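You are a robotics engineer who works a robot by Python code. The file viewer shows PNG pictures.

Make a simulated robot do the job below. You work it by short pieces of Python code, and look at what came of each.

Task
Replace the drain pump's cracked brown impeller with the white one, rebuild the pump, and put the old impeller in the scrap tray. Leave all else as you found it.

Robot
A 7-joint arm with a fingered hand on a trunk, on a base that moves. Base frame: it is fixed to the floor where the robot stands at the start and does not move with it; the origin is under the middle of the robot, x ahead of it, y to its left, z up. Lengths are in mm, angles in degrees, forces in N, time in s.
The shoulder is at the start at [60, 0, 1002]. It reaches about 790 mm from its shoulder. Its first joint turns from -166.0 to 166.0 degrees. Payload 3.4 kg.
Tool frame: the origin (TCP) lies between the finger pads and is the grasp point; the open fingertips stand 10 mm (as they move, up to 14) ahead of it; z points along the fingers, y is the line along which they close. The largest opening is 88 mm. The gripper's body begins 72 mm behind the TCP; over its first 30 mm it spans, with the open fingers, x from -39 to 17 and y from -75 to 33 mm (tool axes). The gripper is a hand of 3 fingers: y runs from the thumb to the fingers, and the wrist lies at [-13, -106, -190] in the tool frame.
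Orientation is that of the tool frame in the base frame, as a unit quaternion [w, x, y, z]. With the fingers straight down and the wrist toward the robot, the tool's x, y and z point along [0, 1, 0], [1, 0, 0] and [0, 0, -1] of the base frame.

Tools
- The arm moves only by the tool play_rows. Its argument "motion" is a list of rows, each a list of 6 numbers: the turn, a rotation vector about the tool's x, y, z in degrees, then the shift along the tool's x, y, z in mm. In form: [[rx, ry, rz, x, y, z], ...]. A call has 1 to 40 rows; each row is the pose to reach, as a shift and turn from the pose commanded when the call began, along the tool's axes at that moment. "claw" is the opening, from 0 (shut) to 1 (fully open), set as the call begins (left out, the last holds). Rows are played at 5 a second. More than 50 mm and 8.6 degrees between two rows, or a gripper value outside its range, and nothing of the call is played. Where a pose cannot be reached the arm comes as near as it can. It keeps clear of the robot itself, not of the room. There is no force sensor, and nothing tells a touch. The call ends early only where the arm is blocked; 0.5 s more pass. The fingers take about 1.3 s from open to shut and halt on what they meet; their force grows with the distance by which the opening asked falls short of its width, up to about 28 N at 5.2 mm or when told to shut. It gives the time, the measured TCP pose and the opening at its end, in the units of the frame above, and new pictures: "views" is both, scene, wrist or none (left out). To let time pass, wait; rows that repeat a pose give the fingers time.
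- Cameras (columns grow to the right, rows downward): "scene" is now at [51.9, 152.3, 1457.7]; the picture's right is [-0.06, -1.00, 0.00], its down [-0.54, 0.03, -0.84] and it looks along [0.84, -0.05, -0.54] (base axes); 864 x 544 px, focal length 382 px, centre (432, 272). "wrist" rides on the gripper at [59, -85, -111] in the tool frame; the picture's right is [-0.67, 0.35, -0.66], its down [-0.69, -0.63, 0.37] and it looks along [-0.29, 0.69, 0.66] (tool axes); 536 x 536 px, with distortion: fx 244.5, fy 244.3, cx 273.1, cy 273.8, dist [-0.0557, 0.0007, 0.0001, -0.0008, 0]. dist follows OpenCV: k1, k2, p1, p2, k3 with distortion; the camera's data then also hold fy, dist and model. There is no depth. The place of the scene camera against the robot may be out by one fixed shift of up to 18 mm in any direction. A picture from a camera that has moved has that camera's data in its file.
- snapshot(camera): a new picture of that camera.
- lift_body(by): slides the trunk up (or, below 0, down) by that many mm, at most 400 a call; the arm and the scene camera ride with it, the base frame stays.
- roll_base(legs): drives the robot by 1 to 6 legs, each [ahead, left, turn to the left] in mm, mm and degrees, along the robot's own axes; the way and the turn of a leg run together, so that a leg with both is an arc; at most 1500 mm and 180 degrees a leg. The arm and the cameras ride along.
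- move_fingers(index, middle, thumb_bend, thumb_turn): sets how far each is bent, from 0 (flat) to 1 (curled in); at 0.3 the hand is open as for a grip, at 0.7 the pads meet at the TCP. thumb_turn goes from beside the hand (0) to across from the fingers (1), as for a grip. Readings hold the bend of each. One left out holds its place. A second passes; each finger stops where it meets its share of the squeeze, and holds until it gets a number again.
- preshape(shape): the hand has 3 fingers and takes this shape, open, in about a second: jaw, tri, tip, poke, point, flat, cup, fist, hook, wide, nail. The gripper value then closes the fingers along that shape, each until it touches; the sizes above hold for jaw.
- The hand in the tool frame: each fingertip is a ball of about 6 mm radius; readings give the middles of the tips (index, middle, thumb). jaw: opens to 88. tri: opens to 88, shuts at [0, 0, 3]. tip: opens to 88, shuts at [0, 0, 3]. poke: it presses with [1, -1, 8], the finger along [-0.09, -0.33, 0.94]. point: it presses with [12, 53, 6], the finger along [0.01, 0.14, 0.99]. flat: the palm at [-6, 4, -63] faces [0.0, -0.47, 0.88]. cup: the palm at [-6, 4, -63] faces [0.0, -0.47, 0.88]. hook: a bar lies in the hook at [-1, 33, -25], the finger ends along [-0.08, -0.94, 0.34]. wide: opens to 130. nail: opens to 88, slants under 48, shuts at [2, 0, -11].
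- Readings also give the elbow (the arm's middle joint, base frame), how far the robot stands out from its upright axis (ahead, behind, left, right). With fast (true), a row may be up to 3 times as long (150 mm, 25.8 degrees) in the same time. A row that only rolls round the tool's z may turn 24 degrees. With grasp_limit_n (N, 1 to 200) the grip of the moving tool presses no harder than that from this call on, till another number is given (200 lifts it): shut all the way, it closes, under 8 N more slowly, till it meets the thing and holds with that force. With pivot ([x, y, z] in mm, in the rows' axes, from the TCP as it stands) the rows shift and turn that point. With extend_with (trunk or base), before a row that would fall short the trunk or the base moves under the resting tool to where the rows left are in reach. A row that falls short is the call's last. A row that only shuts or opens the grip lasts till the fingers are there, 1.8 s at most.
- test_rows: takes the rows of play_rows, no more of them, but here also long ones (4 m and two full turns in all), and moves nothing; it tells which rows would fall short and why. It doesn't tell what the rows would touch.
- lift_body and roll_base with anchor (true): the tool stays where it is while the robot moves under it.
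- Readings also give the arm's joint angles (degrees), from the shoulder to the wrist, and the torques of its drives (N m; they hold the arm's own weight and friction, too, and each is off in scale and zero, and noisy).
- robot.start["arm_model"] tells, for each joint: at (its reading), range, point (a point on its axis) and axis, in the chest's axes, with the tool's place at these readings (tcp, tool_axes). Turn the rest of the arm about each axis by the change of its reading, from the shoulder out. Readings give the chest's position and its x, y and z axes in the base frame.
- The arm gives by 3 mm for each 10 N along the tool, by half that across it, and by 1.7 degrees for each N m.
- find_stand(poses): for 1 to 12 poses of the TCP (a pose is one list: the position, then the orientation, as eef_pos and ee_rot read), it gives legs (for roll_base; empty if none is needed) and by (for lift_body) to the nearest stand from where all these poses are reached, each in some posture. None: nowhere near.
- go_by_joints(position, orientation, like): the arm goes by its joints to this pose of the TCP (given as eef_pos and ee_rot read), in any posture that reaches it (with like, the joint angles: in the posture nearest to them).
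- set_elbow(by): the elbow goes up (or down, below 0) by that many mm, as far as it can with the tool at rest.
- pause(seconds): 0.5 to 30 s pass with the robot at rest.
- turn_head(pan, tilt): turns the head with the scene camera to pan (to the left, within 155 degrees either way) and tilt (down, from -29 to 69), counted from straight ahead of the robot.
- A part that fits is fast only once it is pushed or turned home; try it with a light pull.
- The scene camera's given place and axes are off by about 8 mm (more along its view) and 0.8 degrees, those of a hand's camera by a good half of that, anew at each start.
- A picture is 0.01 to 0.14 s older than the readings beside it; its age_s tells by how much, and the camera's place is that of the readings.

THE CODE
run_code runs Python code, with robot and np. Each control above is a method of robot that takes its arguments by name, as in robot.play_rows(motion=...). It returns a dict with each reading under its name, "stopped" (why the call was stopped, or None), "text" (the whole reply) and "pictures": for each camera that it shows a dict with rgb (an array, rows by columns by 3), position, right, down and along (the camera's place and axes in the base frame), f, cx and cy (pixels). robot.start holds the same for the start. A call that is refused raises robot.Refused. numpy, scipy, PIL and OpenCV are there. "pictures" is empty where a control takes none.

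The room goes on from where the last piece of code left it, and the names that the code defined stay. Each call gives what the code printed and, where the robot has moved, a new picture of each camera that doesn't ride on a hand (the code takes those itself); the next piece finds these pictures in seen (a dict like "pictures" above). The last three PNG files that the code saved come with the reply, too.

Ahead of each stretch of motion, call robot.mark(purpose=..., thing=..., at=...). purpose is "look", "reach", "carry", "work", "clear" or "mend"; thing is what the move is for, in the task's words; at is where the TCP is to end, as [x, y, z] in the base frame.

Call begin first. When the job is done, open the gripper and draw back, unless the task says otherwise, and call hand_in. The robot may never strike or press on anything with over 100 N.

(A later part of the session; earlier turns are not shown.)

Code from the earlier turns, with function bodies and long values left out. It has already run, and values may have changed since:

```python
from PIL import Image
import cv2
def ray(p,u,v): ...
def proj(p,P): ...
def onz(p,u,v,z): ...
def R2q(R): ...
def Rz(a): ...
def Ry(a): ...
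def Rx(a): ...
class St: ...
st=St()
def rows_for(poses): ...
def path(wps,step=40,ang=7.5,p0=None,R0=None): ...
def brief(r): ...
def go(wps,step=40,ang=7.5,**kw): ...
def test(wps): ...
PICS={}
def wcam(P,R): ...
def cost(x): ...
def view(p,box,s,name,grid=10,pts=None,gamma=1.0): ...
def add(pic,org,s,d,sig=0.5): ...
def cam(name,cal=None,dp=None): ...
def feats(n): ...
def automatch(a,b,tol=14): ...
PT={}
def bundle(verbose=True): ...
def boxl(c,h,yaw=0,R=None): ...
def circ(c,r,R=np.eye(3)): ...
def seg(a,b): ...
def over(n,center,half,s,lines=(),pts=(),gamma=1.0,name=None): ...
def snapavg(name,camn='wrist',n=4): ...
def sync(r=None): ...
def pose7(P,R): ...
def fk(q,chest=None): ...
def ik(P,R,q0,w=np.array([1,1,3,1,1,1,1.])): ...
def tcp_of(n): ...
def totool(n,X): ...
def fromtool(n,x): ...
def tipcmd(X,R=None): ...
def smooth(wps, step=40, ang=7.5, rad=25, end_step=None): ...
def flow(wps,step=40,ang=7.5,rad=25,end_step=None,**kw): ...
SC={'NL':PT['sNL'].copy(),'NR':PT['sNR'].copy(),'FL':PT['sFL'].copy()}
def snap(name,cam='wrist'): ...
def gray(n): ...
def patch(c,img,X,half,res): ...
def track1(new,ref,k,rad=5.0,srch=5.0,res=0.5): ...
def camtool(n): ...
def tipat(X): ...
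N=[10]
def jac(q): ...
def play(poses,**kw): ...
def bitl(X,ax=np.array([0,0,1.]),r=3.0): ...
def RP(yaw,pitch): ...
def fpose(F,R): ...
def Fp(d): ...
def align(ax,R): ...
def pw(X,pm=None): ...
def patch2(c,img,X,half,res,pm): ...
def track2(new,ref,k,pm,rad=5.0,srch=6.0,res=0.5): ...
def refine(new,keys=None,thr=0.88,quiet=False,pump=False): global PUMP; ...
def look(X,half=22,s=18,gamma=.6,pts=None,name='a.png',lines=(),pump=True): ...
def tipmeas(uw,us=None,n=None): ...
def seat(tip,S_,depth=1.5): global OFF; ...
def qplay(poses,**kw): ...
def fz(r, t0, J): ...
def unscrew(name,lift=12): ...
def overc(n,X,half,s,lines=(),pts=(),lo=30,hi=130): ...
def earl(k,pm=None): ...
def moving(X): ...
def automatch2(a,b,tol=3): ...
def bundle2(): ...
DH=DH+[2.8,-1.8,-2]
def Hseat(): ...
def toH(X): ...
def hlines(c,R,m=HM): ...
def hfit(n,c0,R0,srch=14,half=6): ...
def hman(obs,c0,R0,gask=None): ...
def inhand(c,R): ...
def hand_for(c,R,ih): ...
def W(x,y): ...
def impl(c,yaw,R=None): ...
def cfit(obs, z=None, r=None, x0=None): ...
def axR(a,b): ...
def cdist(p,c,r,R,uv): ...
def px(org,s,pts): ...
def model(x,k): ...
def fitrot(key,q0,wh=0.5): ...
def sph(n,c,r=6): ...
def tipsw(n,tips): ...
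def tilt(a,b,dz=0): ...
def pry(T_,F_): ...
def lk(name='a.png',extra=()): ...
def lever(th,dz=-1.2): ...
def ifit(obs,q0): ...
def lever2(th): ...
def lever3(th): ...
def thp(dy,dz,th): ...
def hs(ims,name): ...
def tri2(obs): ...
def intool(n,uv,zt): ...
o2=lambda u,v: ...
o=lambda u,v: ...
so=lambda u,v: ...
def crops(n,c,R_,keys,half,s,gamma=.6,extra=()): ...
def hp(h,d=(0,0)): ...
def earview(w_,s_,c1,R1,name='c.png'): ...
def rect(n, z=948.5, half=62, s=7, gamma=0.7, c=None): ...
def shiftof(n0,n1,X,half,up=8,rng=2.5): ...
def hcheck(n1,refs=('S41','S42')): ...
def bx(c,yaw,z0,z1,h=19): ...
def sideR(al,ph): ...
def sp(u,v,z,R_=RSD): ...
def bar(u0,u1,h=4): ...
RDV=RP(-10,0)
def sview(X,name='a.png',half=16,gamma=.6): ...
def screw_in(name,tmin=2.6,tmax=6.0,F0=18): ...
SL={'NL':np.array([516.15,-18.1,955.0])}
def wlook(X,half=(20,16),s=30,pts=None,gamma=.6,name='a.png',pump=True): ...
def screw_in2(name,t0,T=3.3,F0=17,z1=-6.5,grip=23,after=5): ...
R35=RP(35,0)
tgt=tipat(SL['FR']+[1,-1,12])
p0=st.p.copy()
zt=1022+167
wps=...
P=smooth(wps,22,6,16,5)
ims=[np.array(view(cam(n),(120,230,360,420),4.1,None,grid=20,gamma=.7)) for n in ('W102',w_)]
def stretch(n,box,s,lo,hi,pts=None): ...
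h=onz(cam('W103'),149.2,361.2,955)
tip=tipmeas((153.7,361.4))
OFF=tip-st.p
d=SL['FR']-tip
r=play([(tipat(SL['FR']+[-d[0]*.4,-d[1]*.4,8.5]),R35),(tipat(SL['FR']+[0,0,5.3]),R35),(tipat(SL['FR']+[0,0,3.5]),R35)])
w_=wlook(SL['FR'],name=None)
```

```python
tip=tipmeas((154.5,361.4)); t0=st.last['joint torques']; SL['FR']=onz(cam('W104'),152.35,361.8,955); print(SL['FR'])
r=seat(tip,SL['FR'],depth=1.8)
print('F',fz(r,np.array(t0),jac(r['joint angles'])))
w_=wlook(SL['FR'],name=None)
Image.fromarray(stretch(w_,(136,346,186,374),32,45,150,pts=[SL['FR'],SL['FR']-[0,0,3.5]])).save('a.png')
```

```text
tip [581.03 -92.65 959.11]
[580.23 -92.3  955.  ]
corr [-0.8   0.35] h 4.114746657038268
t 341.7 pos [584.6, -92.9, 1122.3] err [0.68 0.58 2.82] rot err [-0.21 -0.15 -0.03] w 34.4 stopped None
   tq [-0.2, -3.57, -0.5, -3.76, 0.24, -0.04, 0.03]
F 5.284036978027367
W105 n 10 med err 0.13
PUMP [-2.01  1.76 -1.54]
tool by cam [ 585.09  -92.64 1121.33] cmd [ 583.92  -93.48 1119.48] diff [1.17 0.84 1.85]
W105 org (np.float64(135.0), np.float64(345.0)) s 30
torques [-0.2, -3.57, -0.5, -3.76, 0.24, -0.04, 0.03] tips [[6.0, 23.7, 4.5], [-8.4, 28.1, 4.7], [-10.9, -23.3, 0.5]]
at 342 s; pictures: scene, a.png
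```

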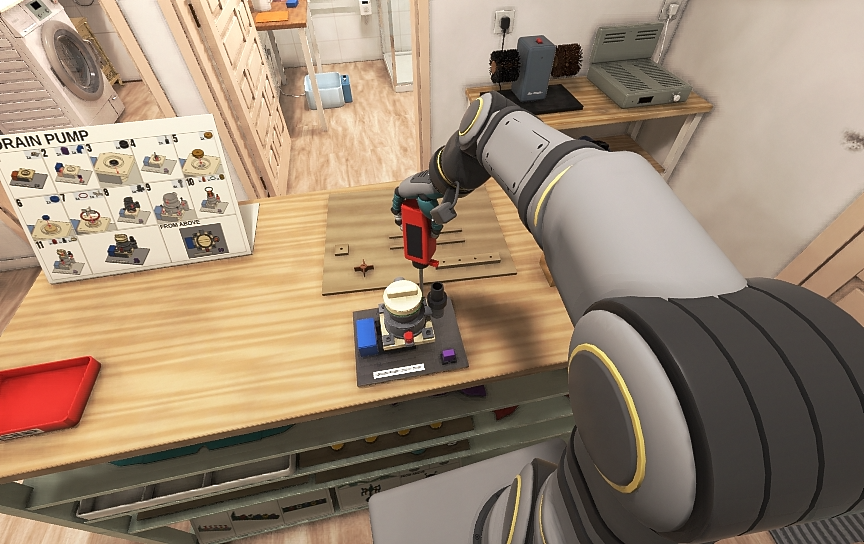

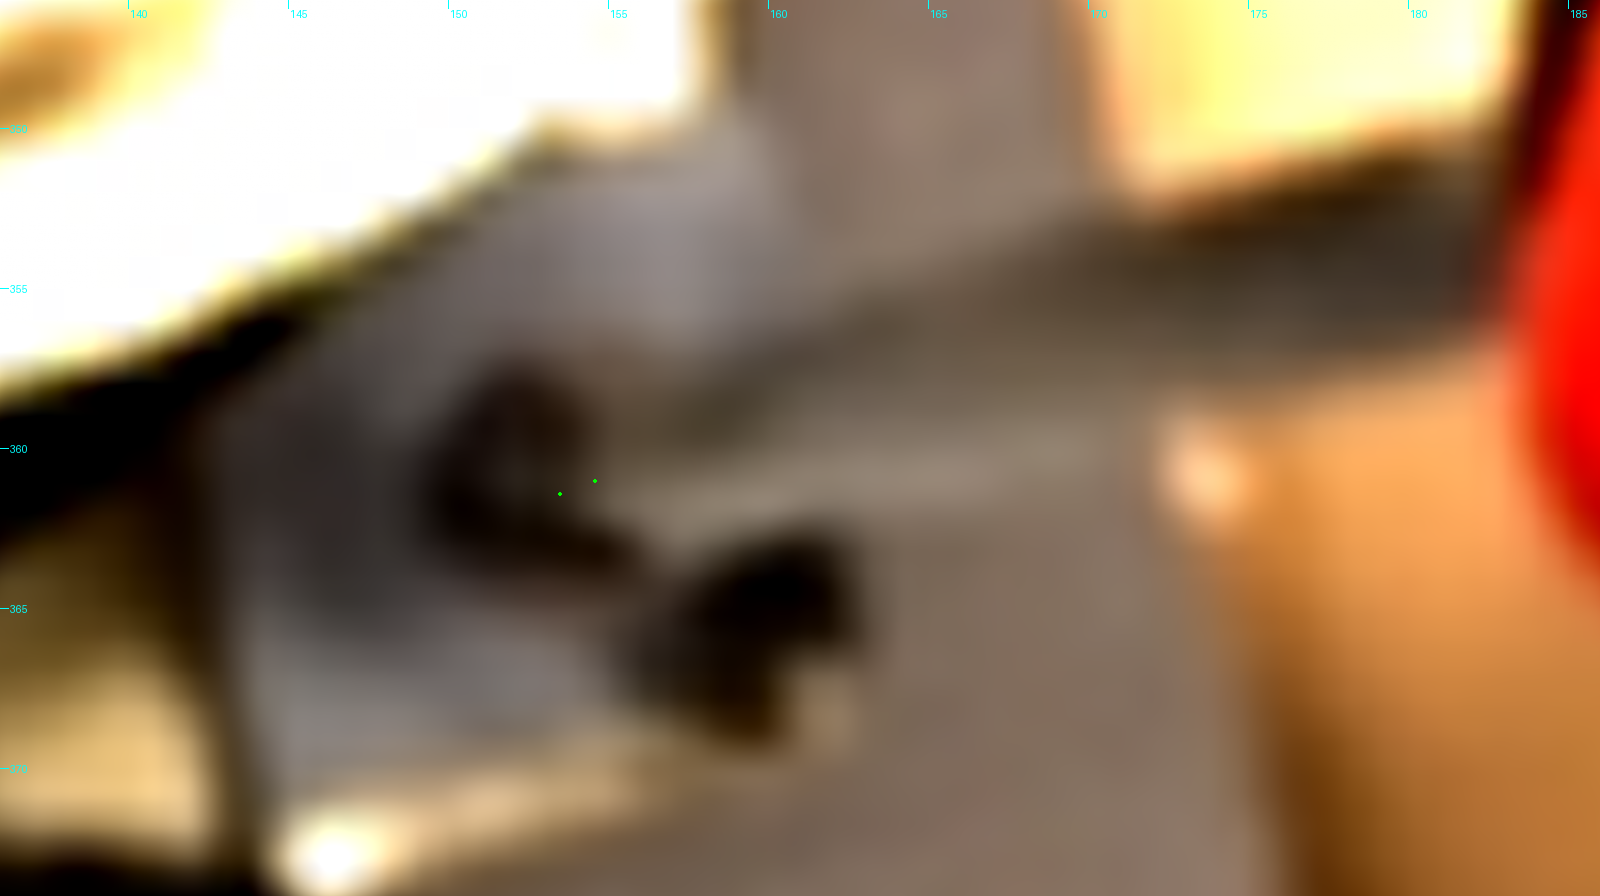

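```python
def screw_in2(name,t0,T=3.3,F0=17,z1=-6.5,grip=22):
    t0=np.array(t0); J=jac(st.last['joint angles']); Z0=st.p.copy(); R=st.R
    robot.mark(purpose='work',thing=name+': drive home',at=list(Z0-[0,0,4]))
    z=z1; r=qplay([(Z0+[0,0,a*z],R) for a in (.1,.4,.75,1)],grasp_limit_n=grip); hist=[]; T0=r['clock']
    for i in range(10):
        F=fz(r,t0,J); hist.append(z+F/2.3)
        print(r['clock'],'cmd',round(z,1),'meas',r['eef_pos'],'F',round(F,1),'free z',round(hist[-1],1),'tq7',r['joint torques'][6],r['fingertips'],r['width'])
        if r['clock']-T0>T-0.4 or r['fingertips'][2][0]<-22.5 or (i>0 and F<6): break
        z+=np.clip((F-F0)/2.3-0.8,-2.0,3)
        r=qplay([(Z0+[0,0,z],R)]*3)
    zf=hist[-1]; qplay([(Z0+[0,0,a],R) for a in (zf-3,zf-0.8)],grasp_limit_n=12); return Z0,zf
Z0,zf=screw_in2('far right screw',[-0.3,-5.2,-0.45,-5.85,0.7,-0.4,0.09],T=3.6)
w_=wlook(SL['FR'],name=None)
Image.fromarray(stretch(w_,(136,346,186,374),32,45,150,pts=[SL['FR'],SL['FR']-[0,0,3.5]])).save('a.png')
ims=[np.array(view(cam(n),(120,230,360,420),4.1,None,grid=20,gamma=.7)) for n in ('W105',w_)]
hs(ims,'b.png')
```

```text
342.8 cmd -6.5 meas [584.8, -92.8, 1118.9] F 14.7 free z -0.1 tq7 -0.01 [[7.2, 22.3, 3.2], [-6.4, 28.9, 3.4], [-15.6, -19.5, 0.2]] 33.4
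344.1 cmd -8.3 meas [585.6, -94.6, 1117.1] F 16.1 free z -1.3 tq7 0.08 [[7.2, 22.3, 3.2], [-7.3, 28.8, 3.9], [-14.5, -21.7, 0.3]] 33.2
344.9 cmd -9.5 meas [584.9, -94.3, 1115.3] F 15.5 free z -2.7 tq7 0.11 [[7.2, 22.3, 3.2], [-7.3, 28.8, 3.9], [-14.5, -21.7, 0.3]] 33.2
346.4 cmd -10.9 meas [587.2, -93.8, 1114.1] F 15.1 free z -4.3 tq7 0.32 [[6.8, 22.9, 2.8], [-7.3, 28.8, 3.9], [-13.0, -20.2, -0.1]] 32.5
W106 n 10 med err 0.09
PUMP [-1.65  1.25 -1.49]
tool by cam [ 585.38  -93.34 1114.62] cmd [ 583.92  -93.48 1114.34] diff [1.45 0.13 0.28]
W106 org (np.float64(136.0), np.float64(344.0)) s 30
torques [0.22, -3.87, -0.7, -4.02, 0.47, -0.07, 0.16] tips [[5.8, 24.4, 2.0], [-7.2, 29.6, 4.0], [-11.4, -22.8, 1.1]]
at 348 s; pictures: scene, a.png, b.png
```

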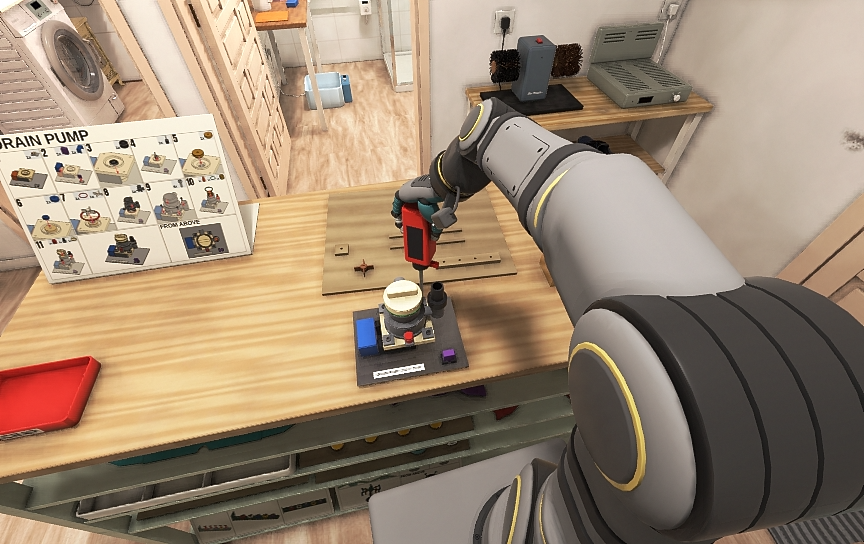

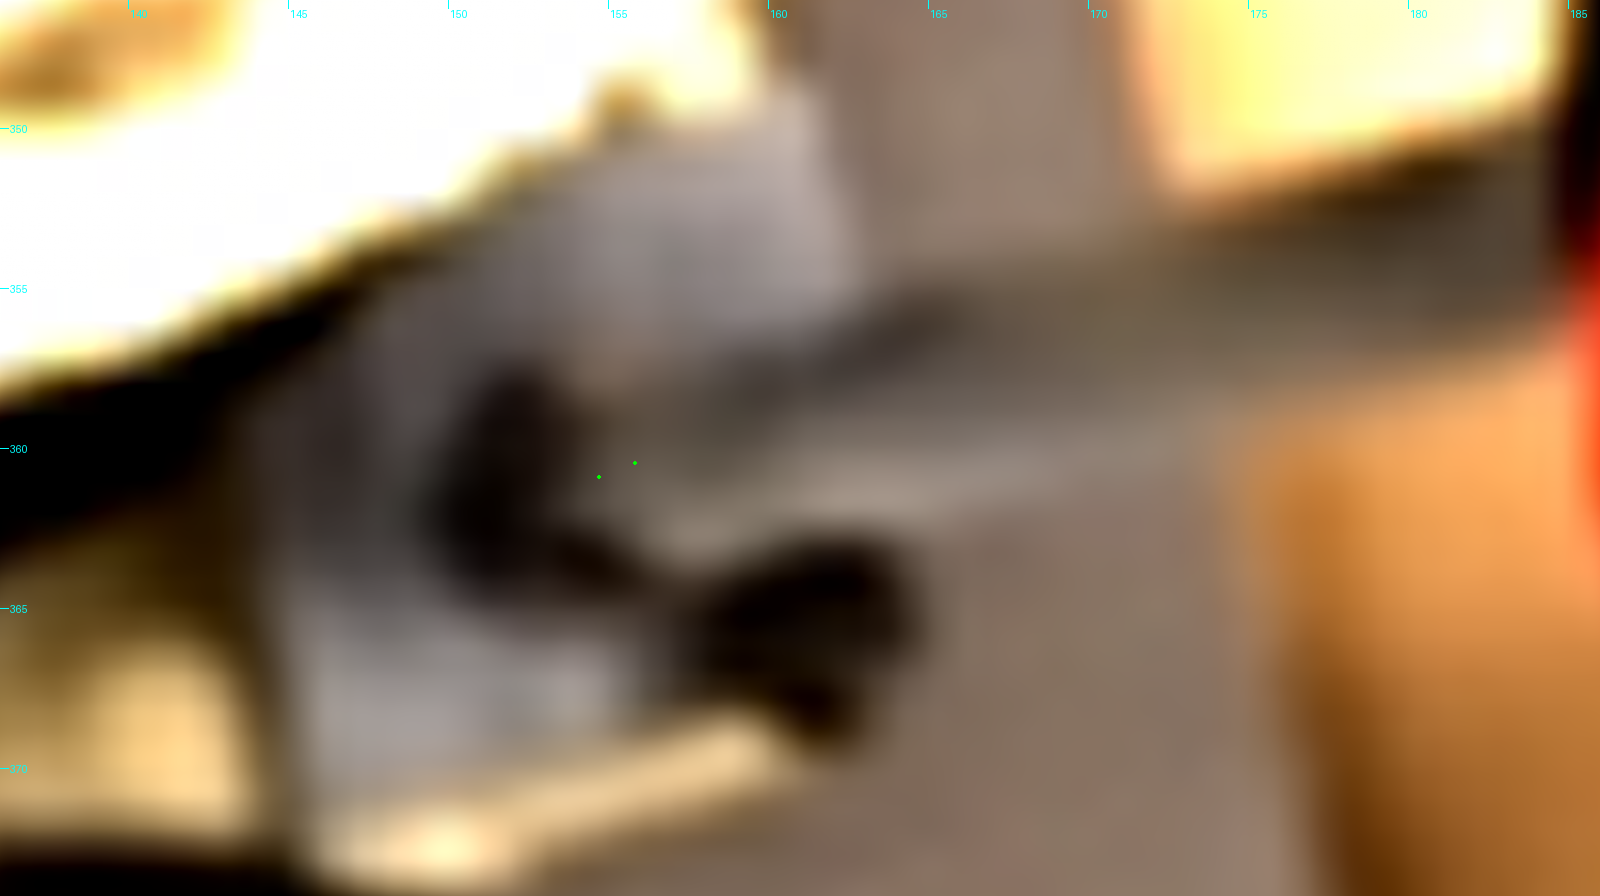

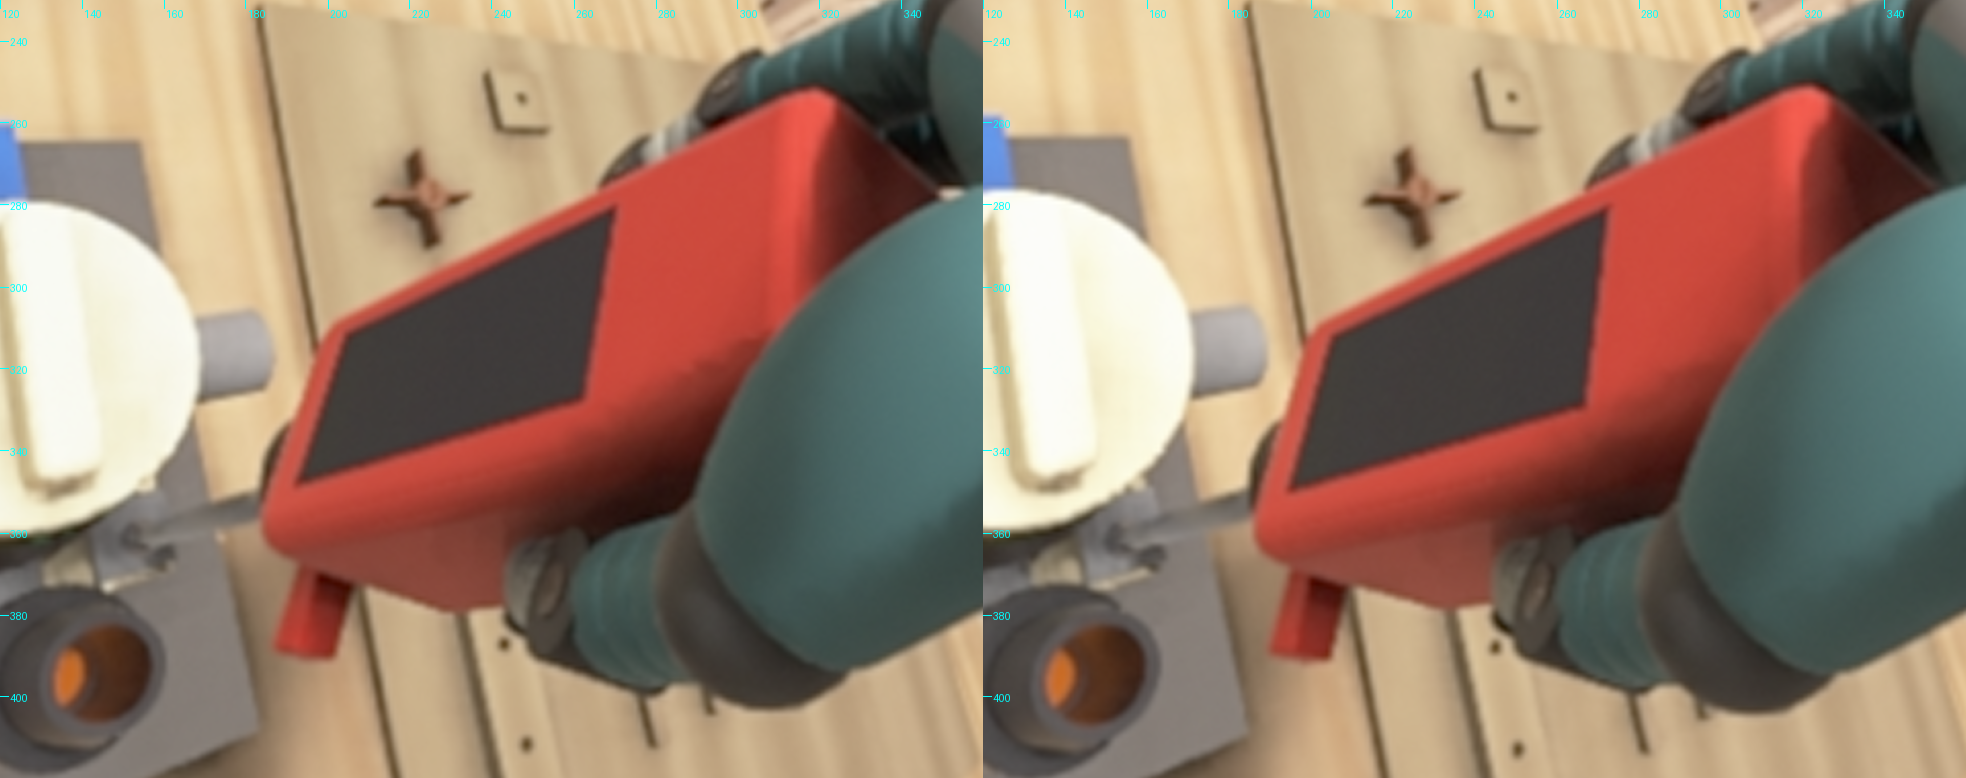

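```python
def patch(n):
    a=np.asarray(PICS[n]['rgb'],float); sub=a[255:375,180:290]
    up=cv2.resize(sub,None,fx=4,fy=4,interpolation=cv2.INTER_CUBIC)
    m=((up[...,0]-up[...,1]<22)&(up.mean(2)<70)).astype('uint8')
    k,lab=cv2.connectedComponents(m); l=lab[(315-255)*4,(228-180)*4]; m=(lab==l).astype('uint8')
    c=max(cv2.findContours(m,cv2.RETR_EXTERNAL,cv2.CHAIN_APPROX_NONE)[0],key=len); q=cv2.approxPolyDP(c,12,True)[:,0]
    q=(q+.5)/4-.5+[180,255]; return q
def inhand(n):
    q=patch(n); 
    if len(q)!=4: print(n,q); return
    q=q[np.argsort(q[:,0])]; lo=q[:2][np.argsort(q[:2,1])]; hi=q[2:][np.argsort(q[2:,1])]
    T,R=camtool(n); out=[]
    for e,dz in ((hi,0),(lo,-65)):
        A,B=[onz(cam(n),*u,T[2]+dz) for u in e]; d=A-B; out.append(np.degrees(np.arctan2(d[1],d[0])))
    print(n,'hi',hi.round(1).tolist(),'lo',lo.round(1).tolist(),'body yaw',np.round(out,1),'hand yaw',np.degrees(np.arctan2(R[1,1],R[0,1])).round(1))
for n in ('W89','W90','W93','W94','W95','W99','W101','W102','W103','W105','W106'): inhand(n)
print(DH, PT.get('dhole'))
```

```text
W89 hi [[255.6, 282.1], [238.4, 312.6]] lo [[205.1, 307.1], [188.4, 331.4]] body yaw [-8.4 -8.1] hand yaw -9.9
W90 hi [[264.1, 290.1], [259.6, 336.9]] lo [[204.1, 314.4], [196.1, 349.9]] body yaw [12.5 12.6] hand yaw -9.8
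W93 hi [[262.9, 288.1], [257.4, 332.9]] lo [[204.4, 314.1], [194.4, 348.6]] body yaw [11.1  9. ] hand yaw -9.9
W94 hi [[263.9, 288.6], [258.6, 332.9]] lo [[204.4, 314.1], [194.4, 348.6]] body yaw [11.1  8.9] hand yaw -10.1
W95 hi [[265.6, 287.4], [261.4, 333.9]] lo [[204.6, 314.1], [196.1, 349.6]] body yaw [12.6 11.7] hand yaw -9.9
W99 hi [[267.6, 289.1], [264.6, 334.9]] lo [[203.1, 316.1], [195.4, 351.6]] body yaw [13.9 13. ] hand yaw -10.0
W101 hi [[264.6, 280.4], [252.6, 318.9]] lo [[204.4, 310.1], [191.1, 339.6]] body yaw [1.  1.6] hand yaw -9.9
W102 hi [[269.4, 285.4], [265.4, 330.9]] lo [[204.6, 314.1], [196.1, 349.1]] body yaw [12.6 11.8] hand yaw -9.7
W103 hi [[266.9, 283.6], [258.9, 326.6]] lo [[205.6, 312.4], [194.4, 345.9]] body yaw [52.2 51.8] hand yaw 35.1
W105 hi [[268.1, 283.1], [260.6, 326.1]] lo [[206.1, 311.9], [194.6, 345.4]] body yaw [52.5 51.2] hand yaw 34.9
W106 hi [[270.6, 283.1], [265.4, 327.6]] lo [[207.4, 312.1], [196.6, 346.9]] body yaw [55.5 52.9] hand yaw 35.3
[ 620.  -430.7  951.5] [ 620.17 -431.07  951.37]
at 348 s; pictures: none, as the robot has not moved
```

```python
TZ=164.8; RB=RP(-25,0); OFF=np.array([0,5.0,-165.0]); DH=np.array([620.1,-430.9,951.5])
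tgt=tipat(DH+[0,0,12]); p0=st.p.copy()
wps=[(p0+[0,0,16],R35),(p0+[4,-6,52],RP(32,0)),(np.r_[tgt[:2]+[0,10],p0[2]+52],RB),(tgt,RB)]
r=robot.test_rows(motion=rows_for(wps+[(tgt-[0,0,80],RB)])); print(r['text'])
if 'every row' in r['text']:
    robot.mark(purpose='carry',thing='power driver back to its block',at=list(tgt))
    r=flow(wps,step=34,ang=6.5,rad=22,end_step=6)
    print(r['fingertips'],r['width'])
    w_,s_=sview(DH+[0,0,6]); inhand(w_)
```

```text
every row is in reach
fingertips at the last pose, as now bent (base frame): [[646.0, -441.0, 1046.0], [645.0, -455.0, 1045.0], [597.0, -436.0, 1048.0]]
t 352.1 pos [622.0, -434.5, 1130.4] err [1.9 1.4 1.9] rot err [-0.01 -0.41 -0.16] w 35.3 stopped None
   tq [-0.14, -10.24, 0.53, -6.21, 0.35, -0.71, 0.13]
[[5.8, 24.4, 2.0], [-8.8, 28.2, 4.3], [-10.2, -23.0, 1.1]] 35.3
S107 n 16 med err 0.2
PUMP [-2.71  1.5  -1.57]
W107 n 4 med err 0.49
tool by cam [ 620.8  -435.95 1128.68] cmd [ 620.1 -435.9 1128.5] diff [ 0.7  -0.05  0.18]
W107 org (np.float64(137.0), np.float64(345.0)) s 8
S107 org (np.float64(560.0), np.float64(231.0)) s 8
torques [-0.14, -10.24, 0.53, -6.21, 0.35, -0.71, 0.13] tips [[5.8, 24.4, 2.0], [-8.8, 28.2, 4.3], [-10.2, -23.0, 1.1]]
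W107 org (np.float64(137.0), np.float64(345.0)) s 30.0
S107 org (np.float64(566.4), np.float64(237.4)) s 50.0
W107 hi [[269.6, 283.1], [261.4, 325.6]] lo [[206.4, 311.4], [194.6, 344.6]] body yaw [-9.1 -9.4] hand yaw -25.0
at 352 s; pictures: scene, a.png
```

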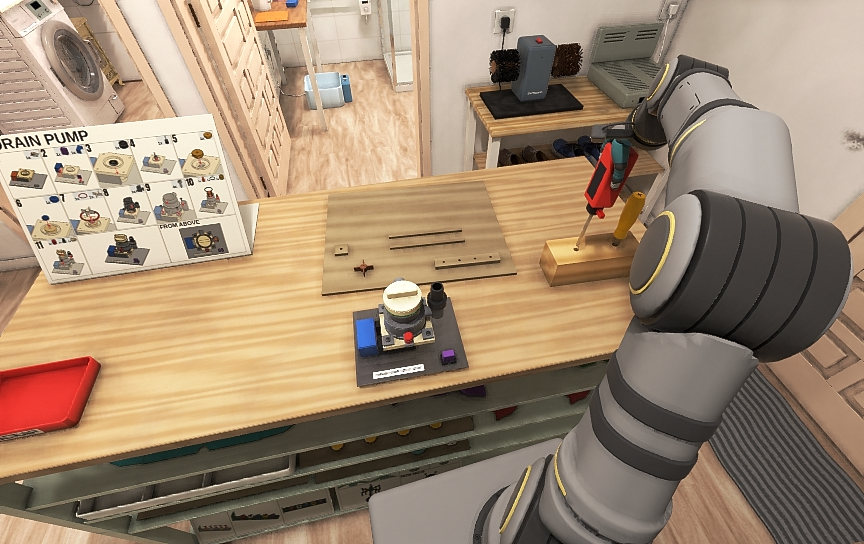

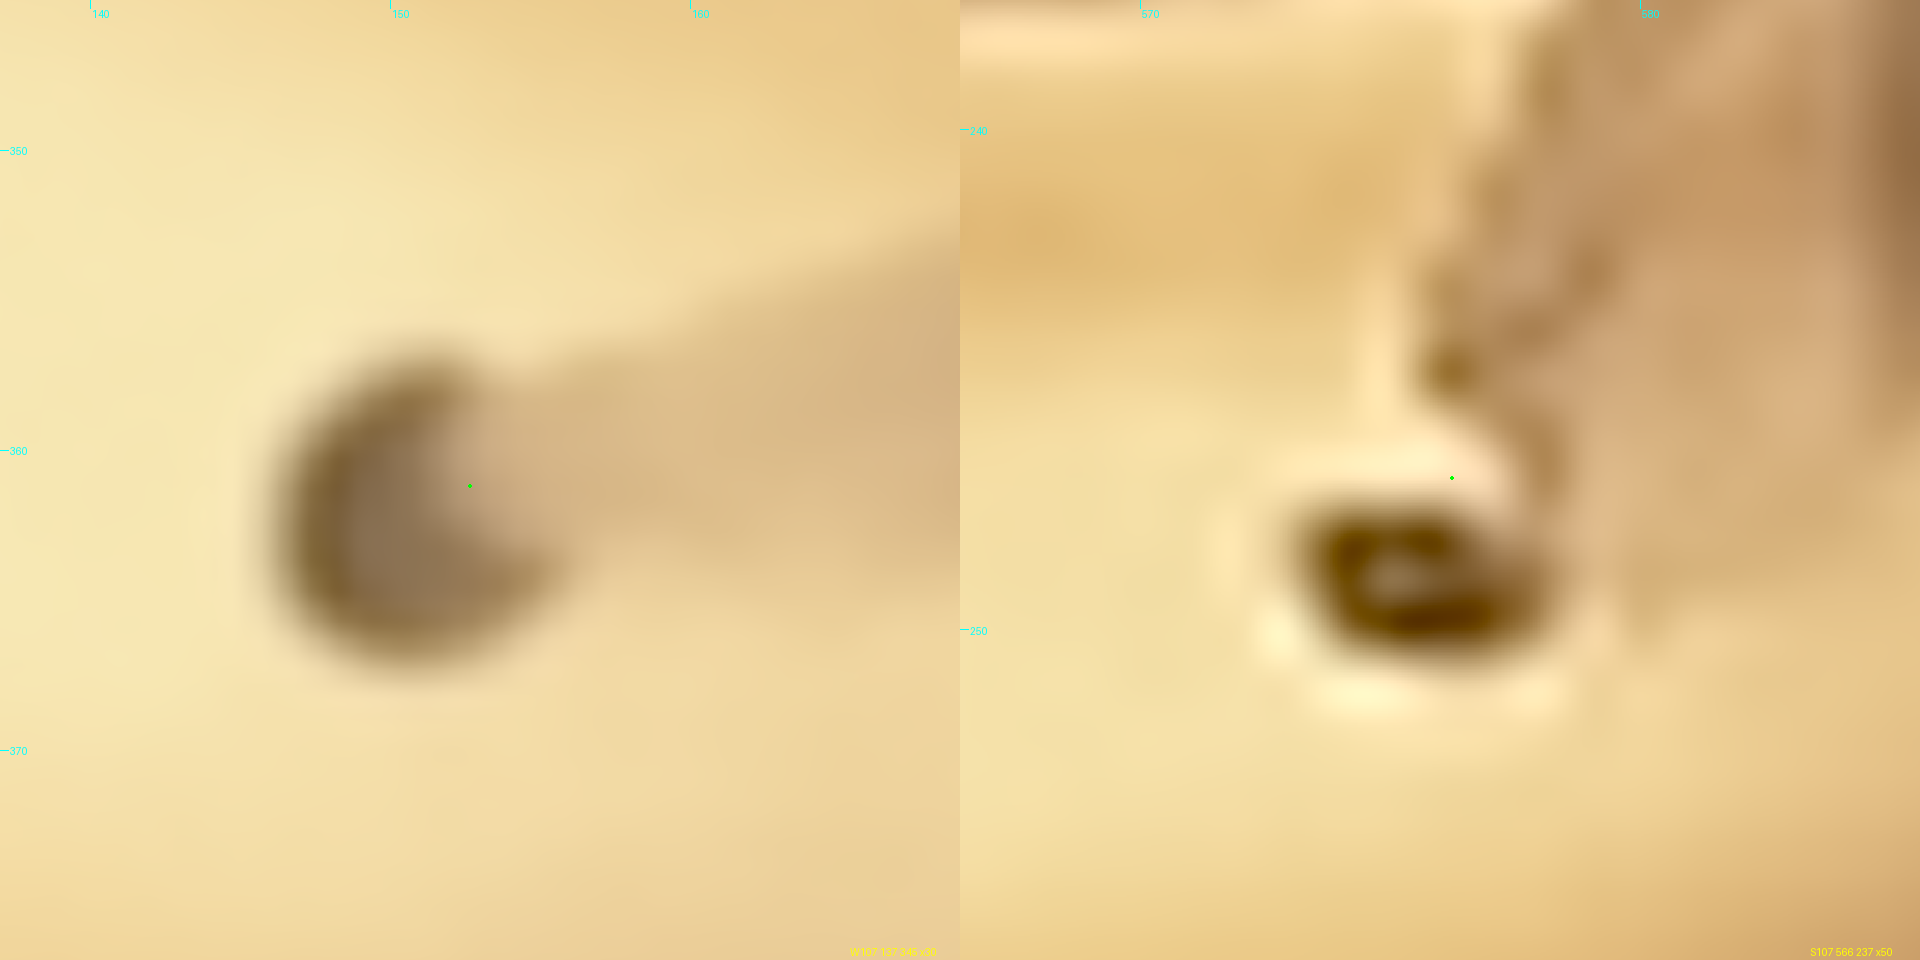

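```python
print([(k,np.round(v['position']).astype(int).tolist()) for k,v in PICS.items() if v['cam']=='scene'][:45])
```

```text
[('S0', [52, 152, 1458]), ('S1', [52, 152, 1458]), ('S2', [53, 153, 1458]), ('S3', [53, 153, 1458]), ('S4', [53, 152, 1457]), ('S5', [53, 152, 1456]), ('S6', [155, 1, 1526]), ('S7', [154, 0, 1526]), ('S8', [154, 0, 1526]), ('S9', [154, 0, 1526]), ('S10', [154, 2, 1526]), ('S11', [154, 2, 1526]), ('S12', [153, 2, 1526]), ('S13', [154, 2, 1526]), ('S14', [154, 2, 1526]), ('S15', [154, 2, 1526]), ('S16', [153, 2, 1526]), ('S17', [153, 2, 1526]), ('S18', [153, 1, 1526]), ('S19', [154, 0, 1527]), ('S20', [154, 0, 1527]), ('S21', [154, 0, 1526]), ('S22', [154, 0, 1526]), ('S23', [154, 0, 1526]), ('S24', [154, 0, 1526]), ('S25', [154, 0, 1526]), ('S26', [154, 2, 1526]), ('S27', [154, 2, 1526]), ('S28', [153, 1, 1526]), ('S29', [153, 2, 1526]), ('S30', [154, 2, 1526]), ('S31', [154, 2, 1527]), ('S32', [154, 2, 1527]), ('S33', [154, 2, 1527]), ('S34', [154, 2, 1527]), ('S35', [154, 2, 1527]), ('S36', [154, 2, 1526]), ('S37', [154, 1, 1527]), ('S38', [154, 1, 1527]), ('S39', [154, 1, 1527]), ('S40', [154, 0, 1526]), ('S41', [154, 1, 1526]), ('S42', [154, 1, 1526]), ('S43', [154, 1, 1526]), ('S44', [154, 1, 1526])]
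at 352 s; pictures: none, as the robot has not moved
```

```python
snapavg('tmp','scene',n=12); PICS['S107']['rgb']=(PICS['tmp']['rgb']*3+PICS['S107']['rgb'])/4
def pv(n,X,half,s,g=.7,pts=()):
    pm=PICS[n].get('pump',np.zeros(3)); c=proj(cam(n),pw(X,pm)); hx,hy=half
    return np.array(view(cam(n),(c[0]-hx,c[1]-hy,c[0]+hx,c[1]+hy),s,None,grid=0,gamma=g,pts=proj(cam(n),[pw(p,pm) for p in pts]) if len(pts) else None))
cand=[k for k in PICS if k[0]=='S' and k[1:].isdigit() and 6<=int(k[1:])<=12]+['S85','S86','S87','S88','S107']
cand=[k for k in cand if k in PICS]; print(cand)
ims=[pv(n,[540,-56,965],(40,40),4) for n in cand]
while len(ims)%6: ims.append(ims[0]*0)
Image.fromarray(np.vstack([np.hstack([i[:318,:318] for i in ims[j:j+6]]) for j in range(0,len(ims),6)])).save('a.png')
```

```text
['S6', 'S7', 'S8', 'S9', 'S10', 'S11', 'S12', 'S85', 'S86', 'S87', 'S88', 'S107']
at 352 s; pictures: a.png
```

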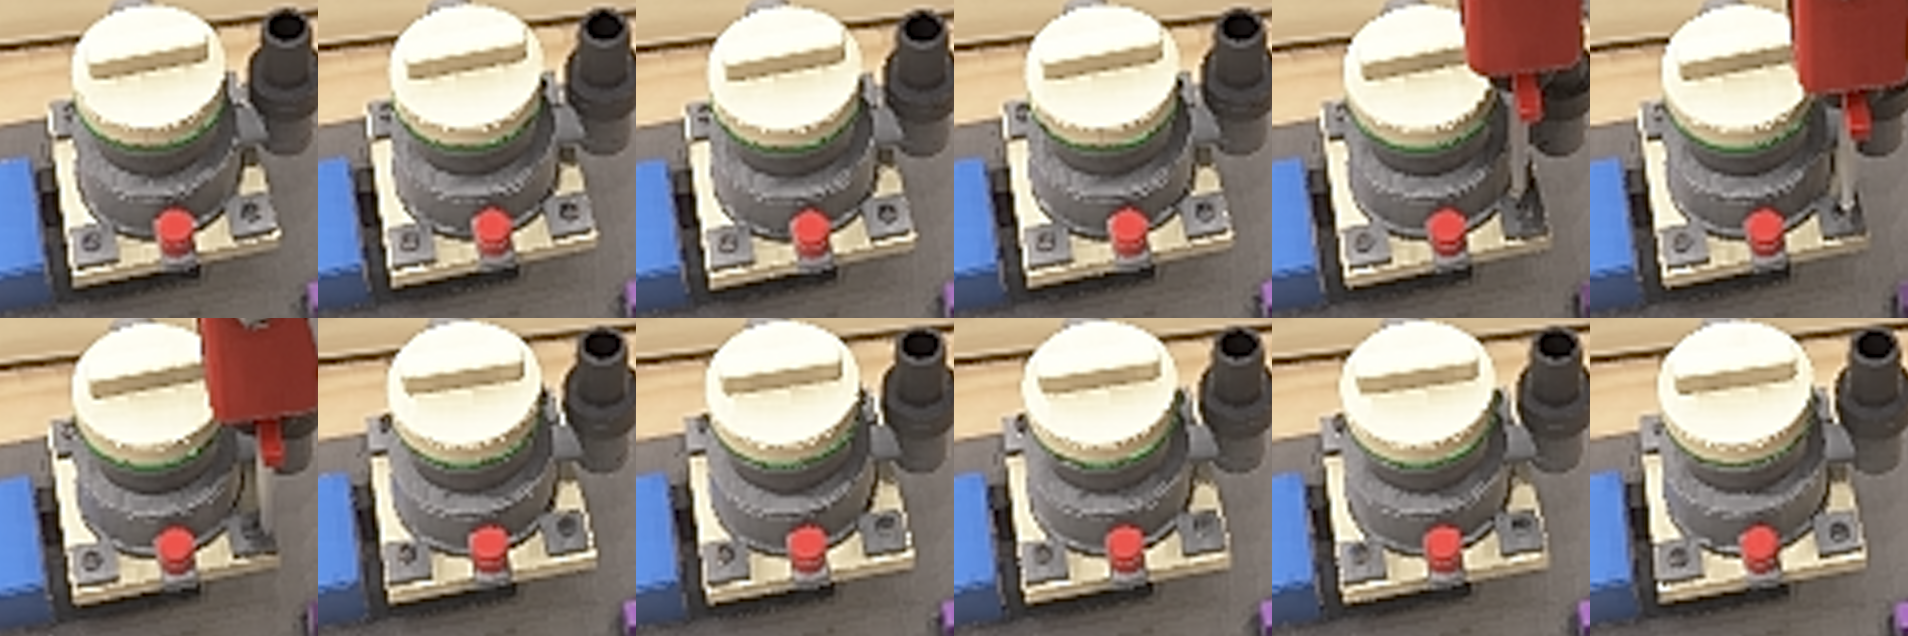

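```python
rows=[]
for k in ('NL','NR','FL'):
    rows.append(np.hstack([pv(n,SC[k],(8,6),26,g=.8,pts=[SC[k],SC[k]+[0,0,3.7]])[:310,:410] for n in ('S6','S7','S86','S107')]))
Image.fromarray(np.vstack(rows)).save('a.png')
```

```text
at 352 s; pictures: a.png
```

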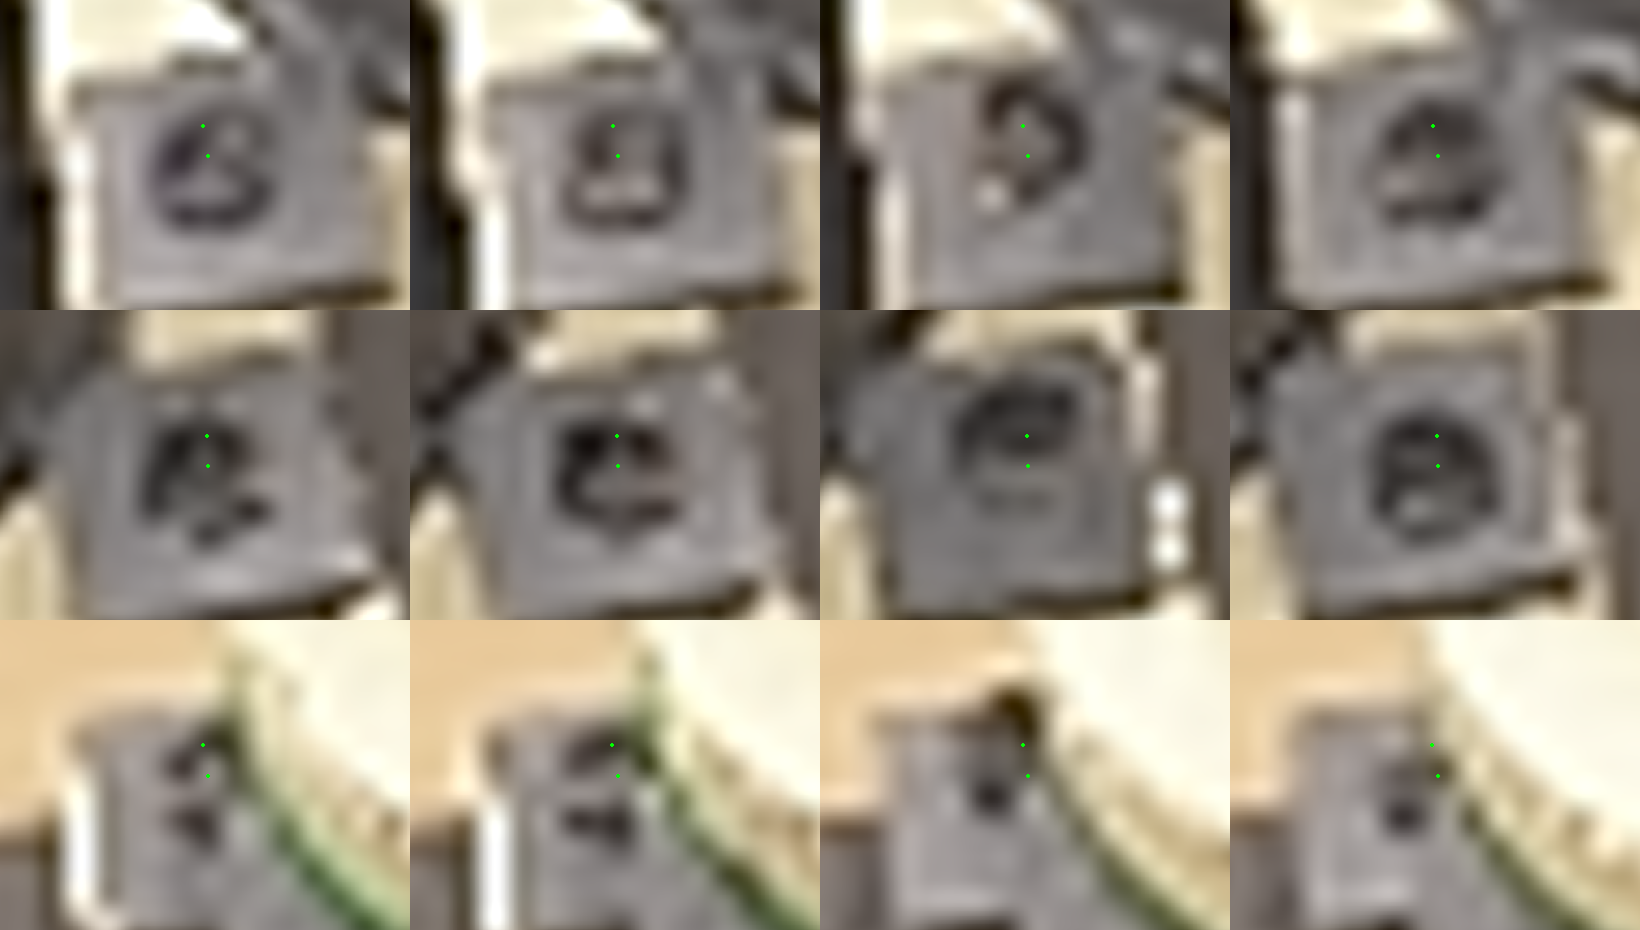

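```python
N[0]=107
hw=onz(cam('W107'),151.1,362.0,951.5); hs_=onz(cam('S107'),575.7,249.0,951.5); print(hw,hs_)
zt=st.p[2]-TZ; a=onz(cam('W107'),152.2,360.7,zt); b=onz(cam('S107'),576.5,244.9,zt); print(a-hw,b-hs_)
Image.fromarray(stretch('S107',(560,130,650,262),8,0,255,pts=[hs_+[0,0,z] for z in range(0,200,20)])).save('a.png')
Image.fromarray(stretch('W107',(135,325,215,385),14,0,255,pts=[hw+[0,0,z] for z in range(0,120,10)])).save('b.png')
```

```text
[ 620.05 -431.19  951.5 ] [ 619.97 -431.43  951.5 ]
[-0.56  2.56 12.2 ] [ 0.24  1.8  12.2 ]
at 352 s; pictures: a.png, b.png
```

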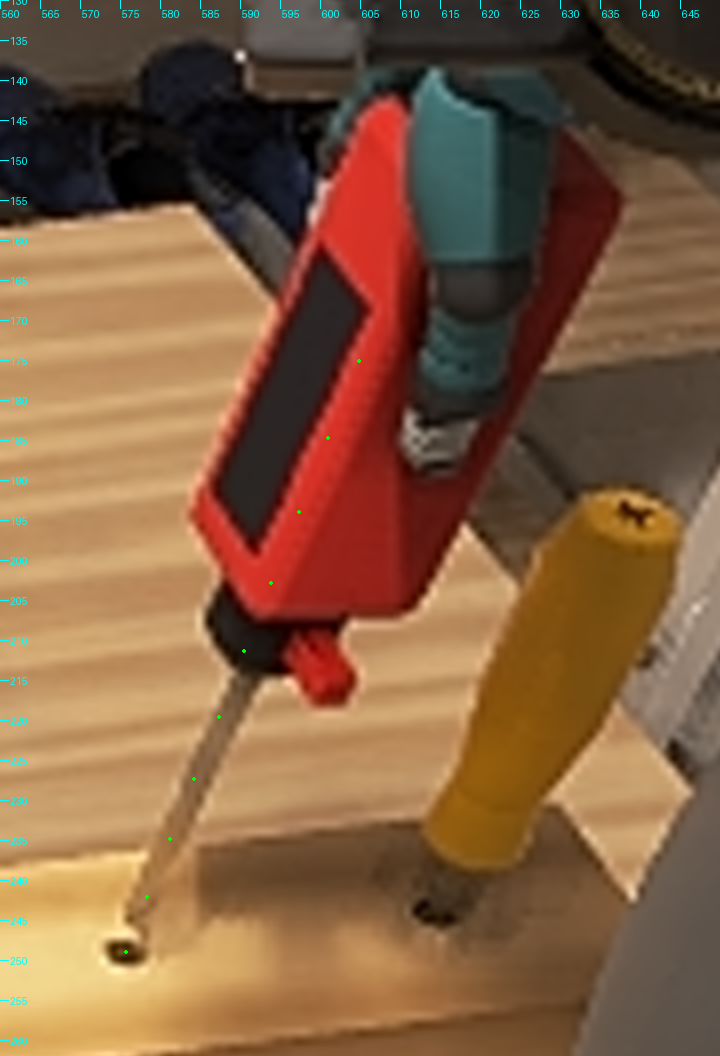

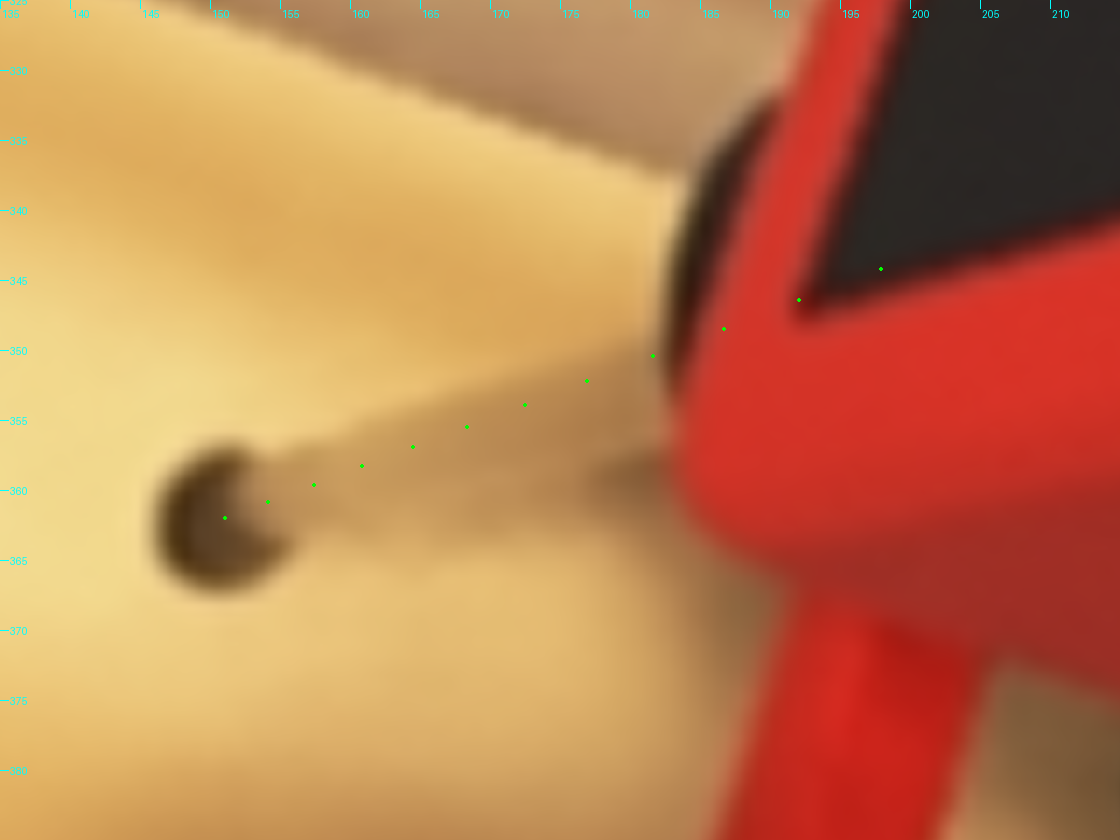

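```python
def plane(n,a,b):
    o,d1=ray(cam(n),*a); _,d2=ray(cam(n),*b); v=np.cross(d1,d2); return o,v/np.linalg.norm(v)
o1,n1=plane('W107',(153,360.5),(181,352.7)); o2,n2=plane('S107',(576.6,244.7),(590.9,214.5))
ax=np.cross(n1,n2); ax/=np.linalg.norm(ax); ax*=np.sign(ax[2]); print(ax,np.degrees(np.arccos(ax[2])), np.degrees(np.arccos(abs(n1@n2))))
T,R=camtool('W107'); tipsW=[T+R@np.array(t) for t in st.last['fingertips']]; mid=((tipsW[0]+tipsW[1])/2+tipsW[2])/2
tip=hw+(2*(a-hw)+(b-hs_))/3; ax2=(mid-tip)/np.linalg.norm(mid-tip); print(mid,tip,ax2)
# body: the patch's long edges in the wrist picture and the scene picture
q=patch('W107'); print(q)
q=q[np.argsort(q[:,0])]; lo=q[:2][np.argsort(q[:2,1])]; hi=q[2:][np.argsort(q[2:,1])]
_,m1=plane('W107',lo[0],hi[0]); _,m2=plane('W107',lo[1],hi[1]); ax3=np.cross(m1,m2); ax3/=np.linalg.norm(ax3); print(ax3*np.sign(ax3[2]))
```

```text
[-0.   -0.07  1.  ] 3.811767402194311 18.762659819155616
[ 619.83 -441.95 1126.57] [ 619.76 -428.88  963.7 ] [ 0.   -0.08  1.  ]
[[269.62 283.12]
 [206.38 311.38]
 [194.62 344.62]
 [261.38 325.62]]
[-0.03 -0.04  1.  ]
at 352 s; pictures: none, as the robot has not moved
```

```python
OFF0=tip-st.p; RX=Rx(-3.6); print(RX@ax)
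RB2=RX@RB; OFF=RX@OFF0; print(OFF0,OFF); DH=hw.copy()
robot.mark(purpose='carry',thing='power driver into its block',at=list(tipat(DH-[0,0,66])))
P=[]
for f,z in ((.35,10),(.75,7),(1,4.5),(1,3)):
    Rf=Rx(-3.6*f); P.append((np.r_[(tip+(DH-tip)*f)[:2],DH[2]+z]-Rf@OFF0,Rf@RB))
r=play(P)
w_,s_=sview(DH+[0,0,3])
```

```text
[-0. -0.  1.]
[  -0.34    7.02 -164.8 ] [  -0.34   -3.35 -164.92]
t 353.3 pos [620.9, -426.0, 1118.7] err [ 0.51  1.84 -0.72] rot err [-0.19 -0.24 -0.09] w 35.3 stopped None
   tq [-0.41, -9.73, -0.06, -6.7, 0.13, -0.74, 0.14]
S108 n 15 med err 0.18
PUMP [-2.79  1.38 -1.62]
W108 n 3 med err 0.51
tool by cam [ 621.46 -428.21 1118.13] cmd [ 620.39 -427.84 1119.42] diff [ 1.07 -0.37 -1.28]
W108 org (np.float64(137.0), np.float64(344.0)) s 8
S108 org (np.float64(560.0), np.float64(232.0)) s 8
torques [-0.41, -9.73, -0.06, -6.7, 0.13, -0.74, 0.14] tips [[5.8, 24.4, 2.0], [-8.8, 28.2, 4.3], [-10.2, -23.0, 1.1]]
W108 org (np.float64(137.0), np.float64(344.0)) s 30.0
S108 org (np.float64(566.4), np.float64(238.4)) s 50.0
at 353 s; pictures: scene, a.png
```

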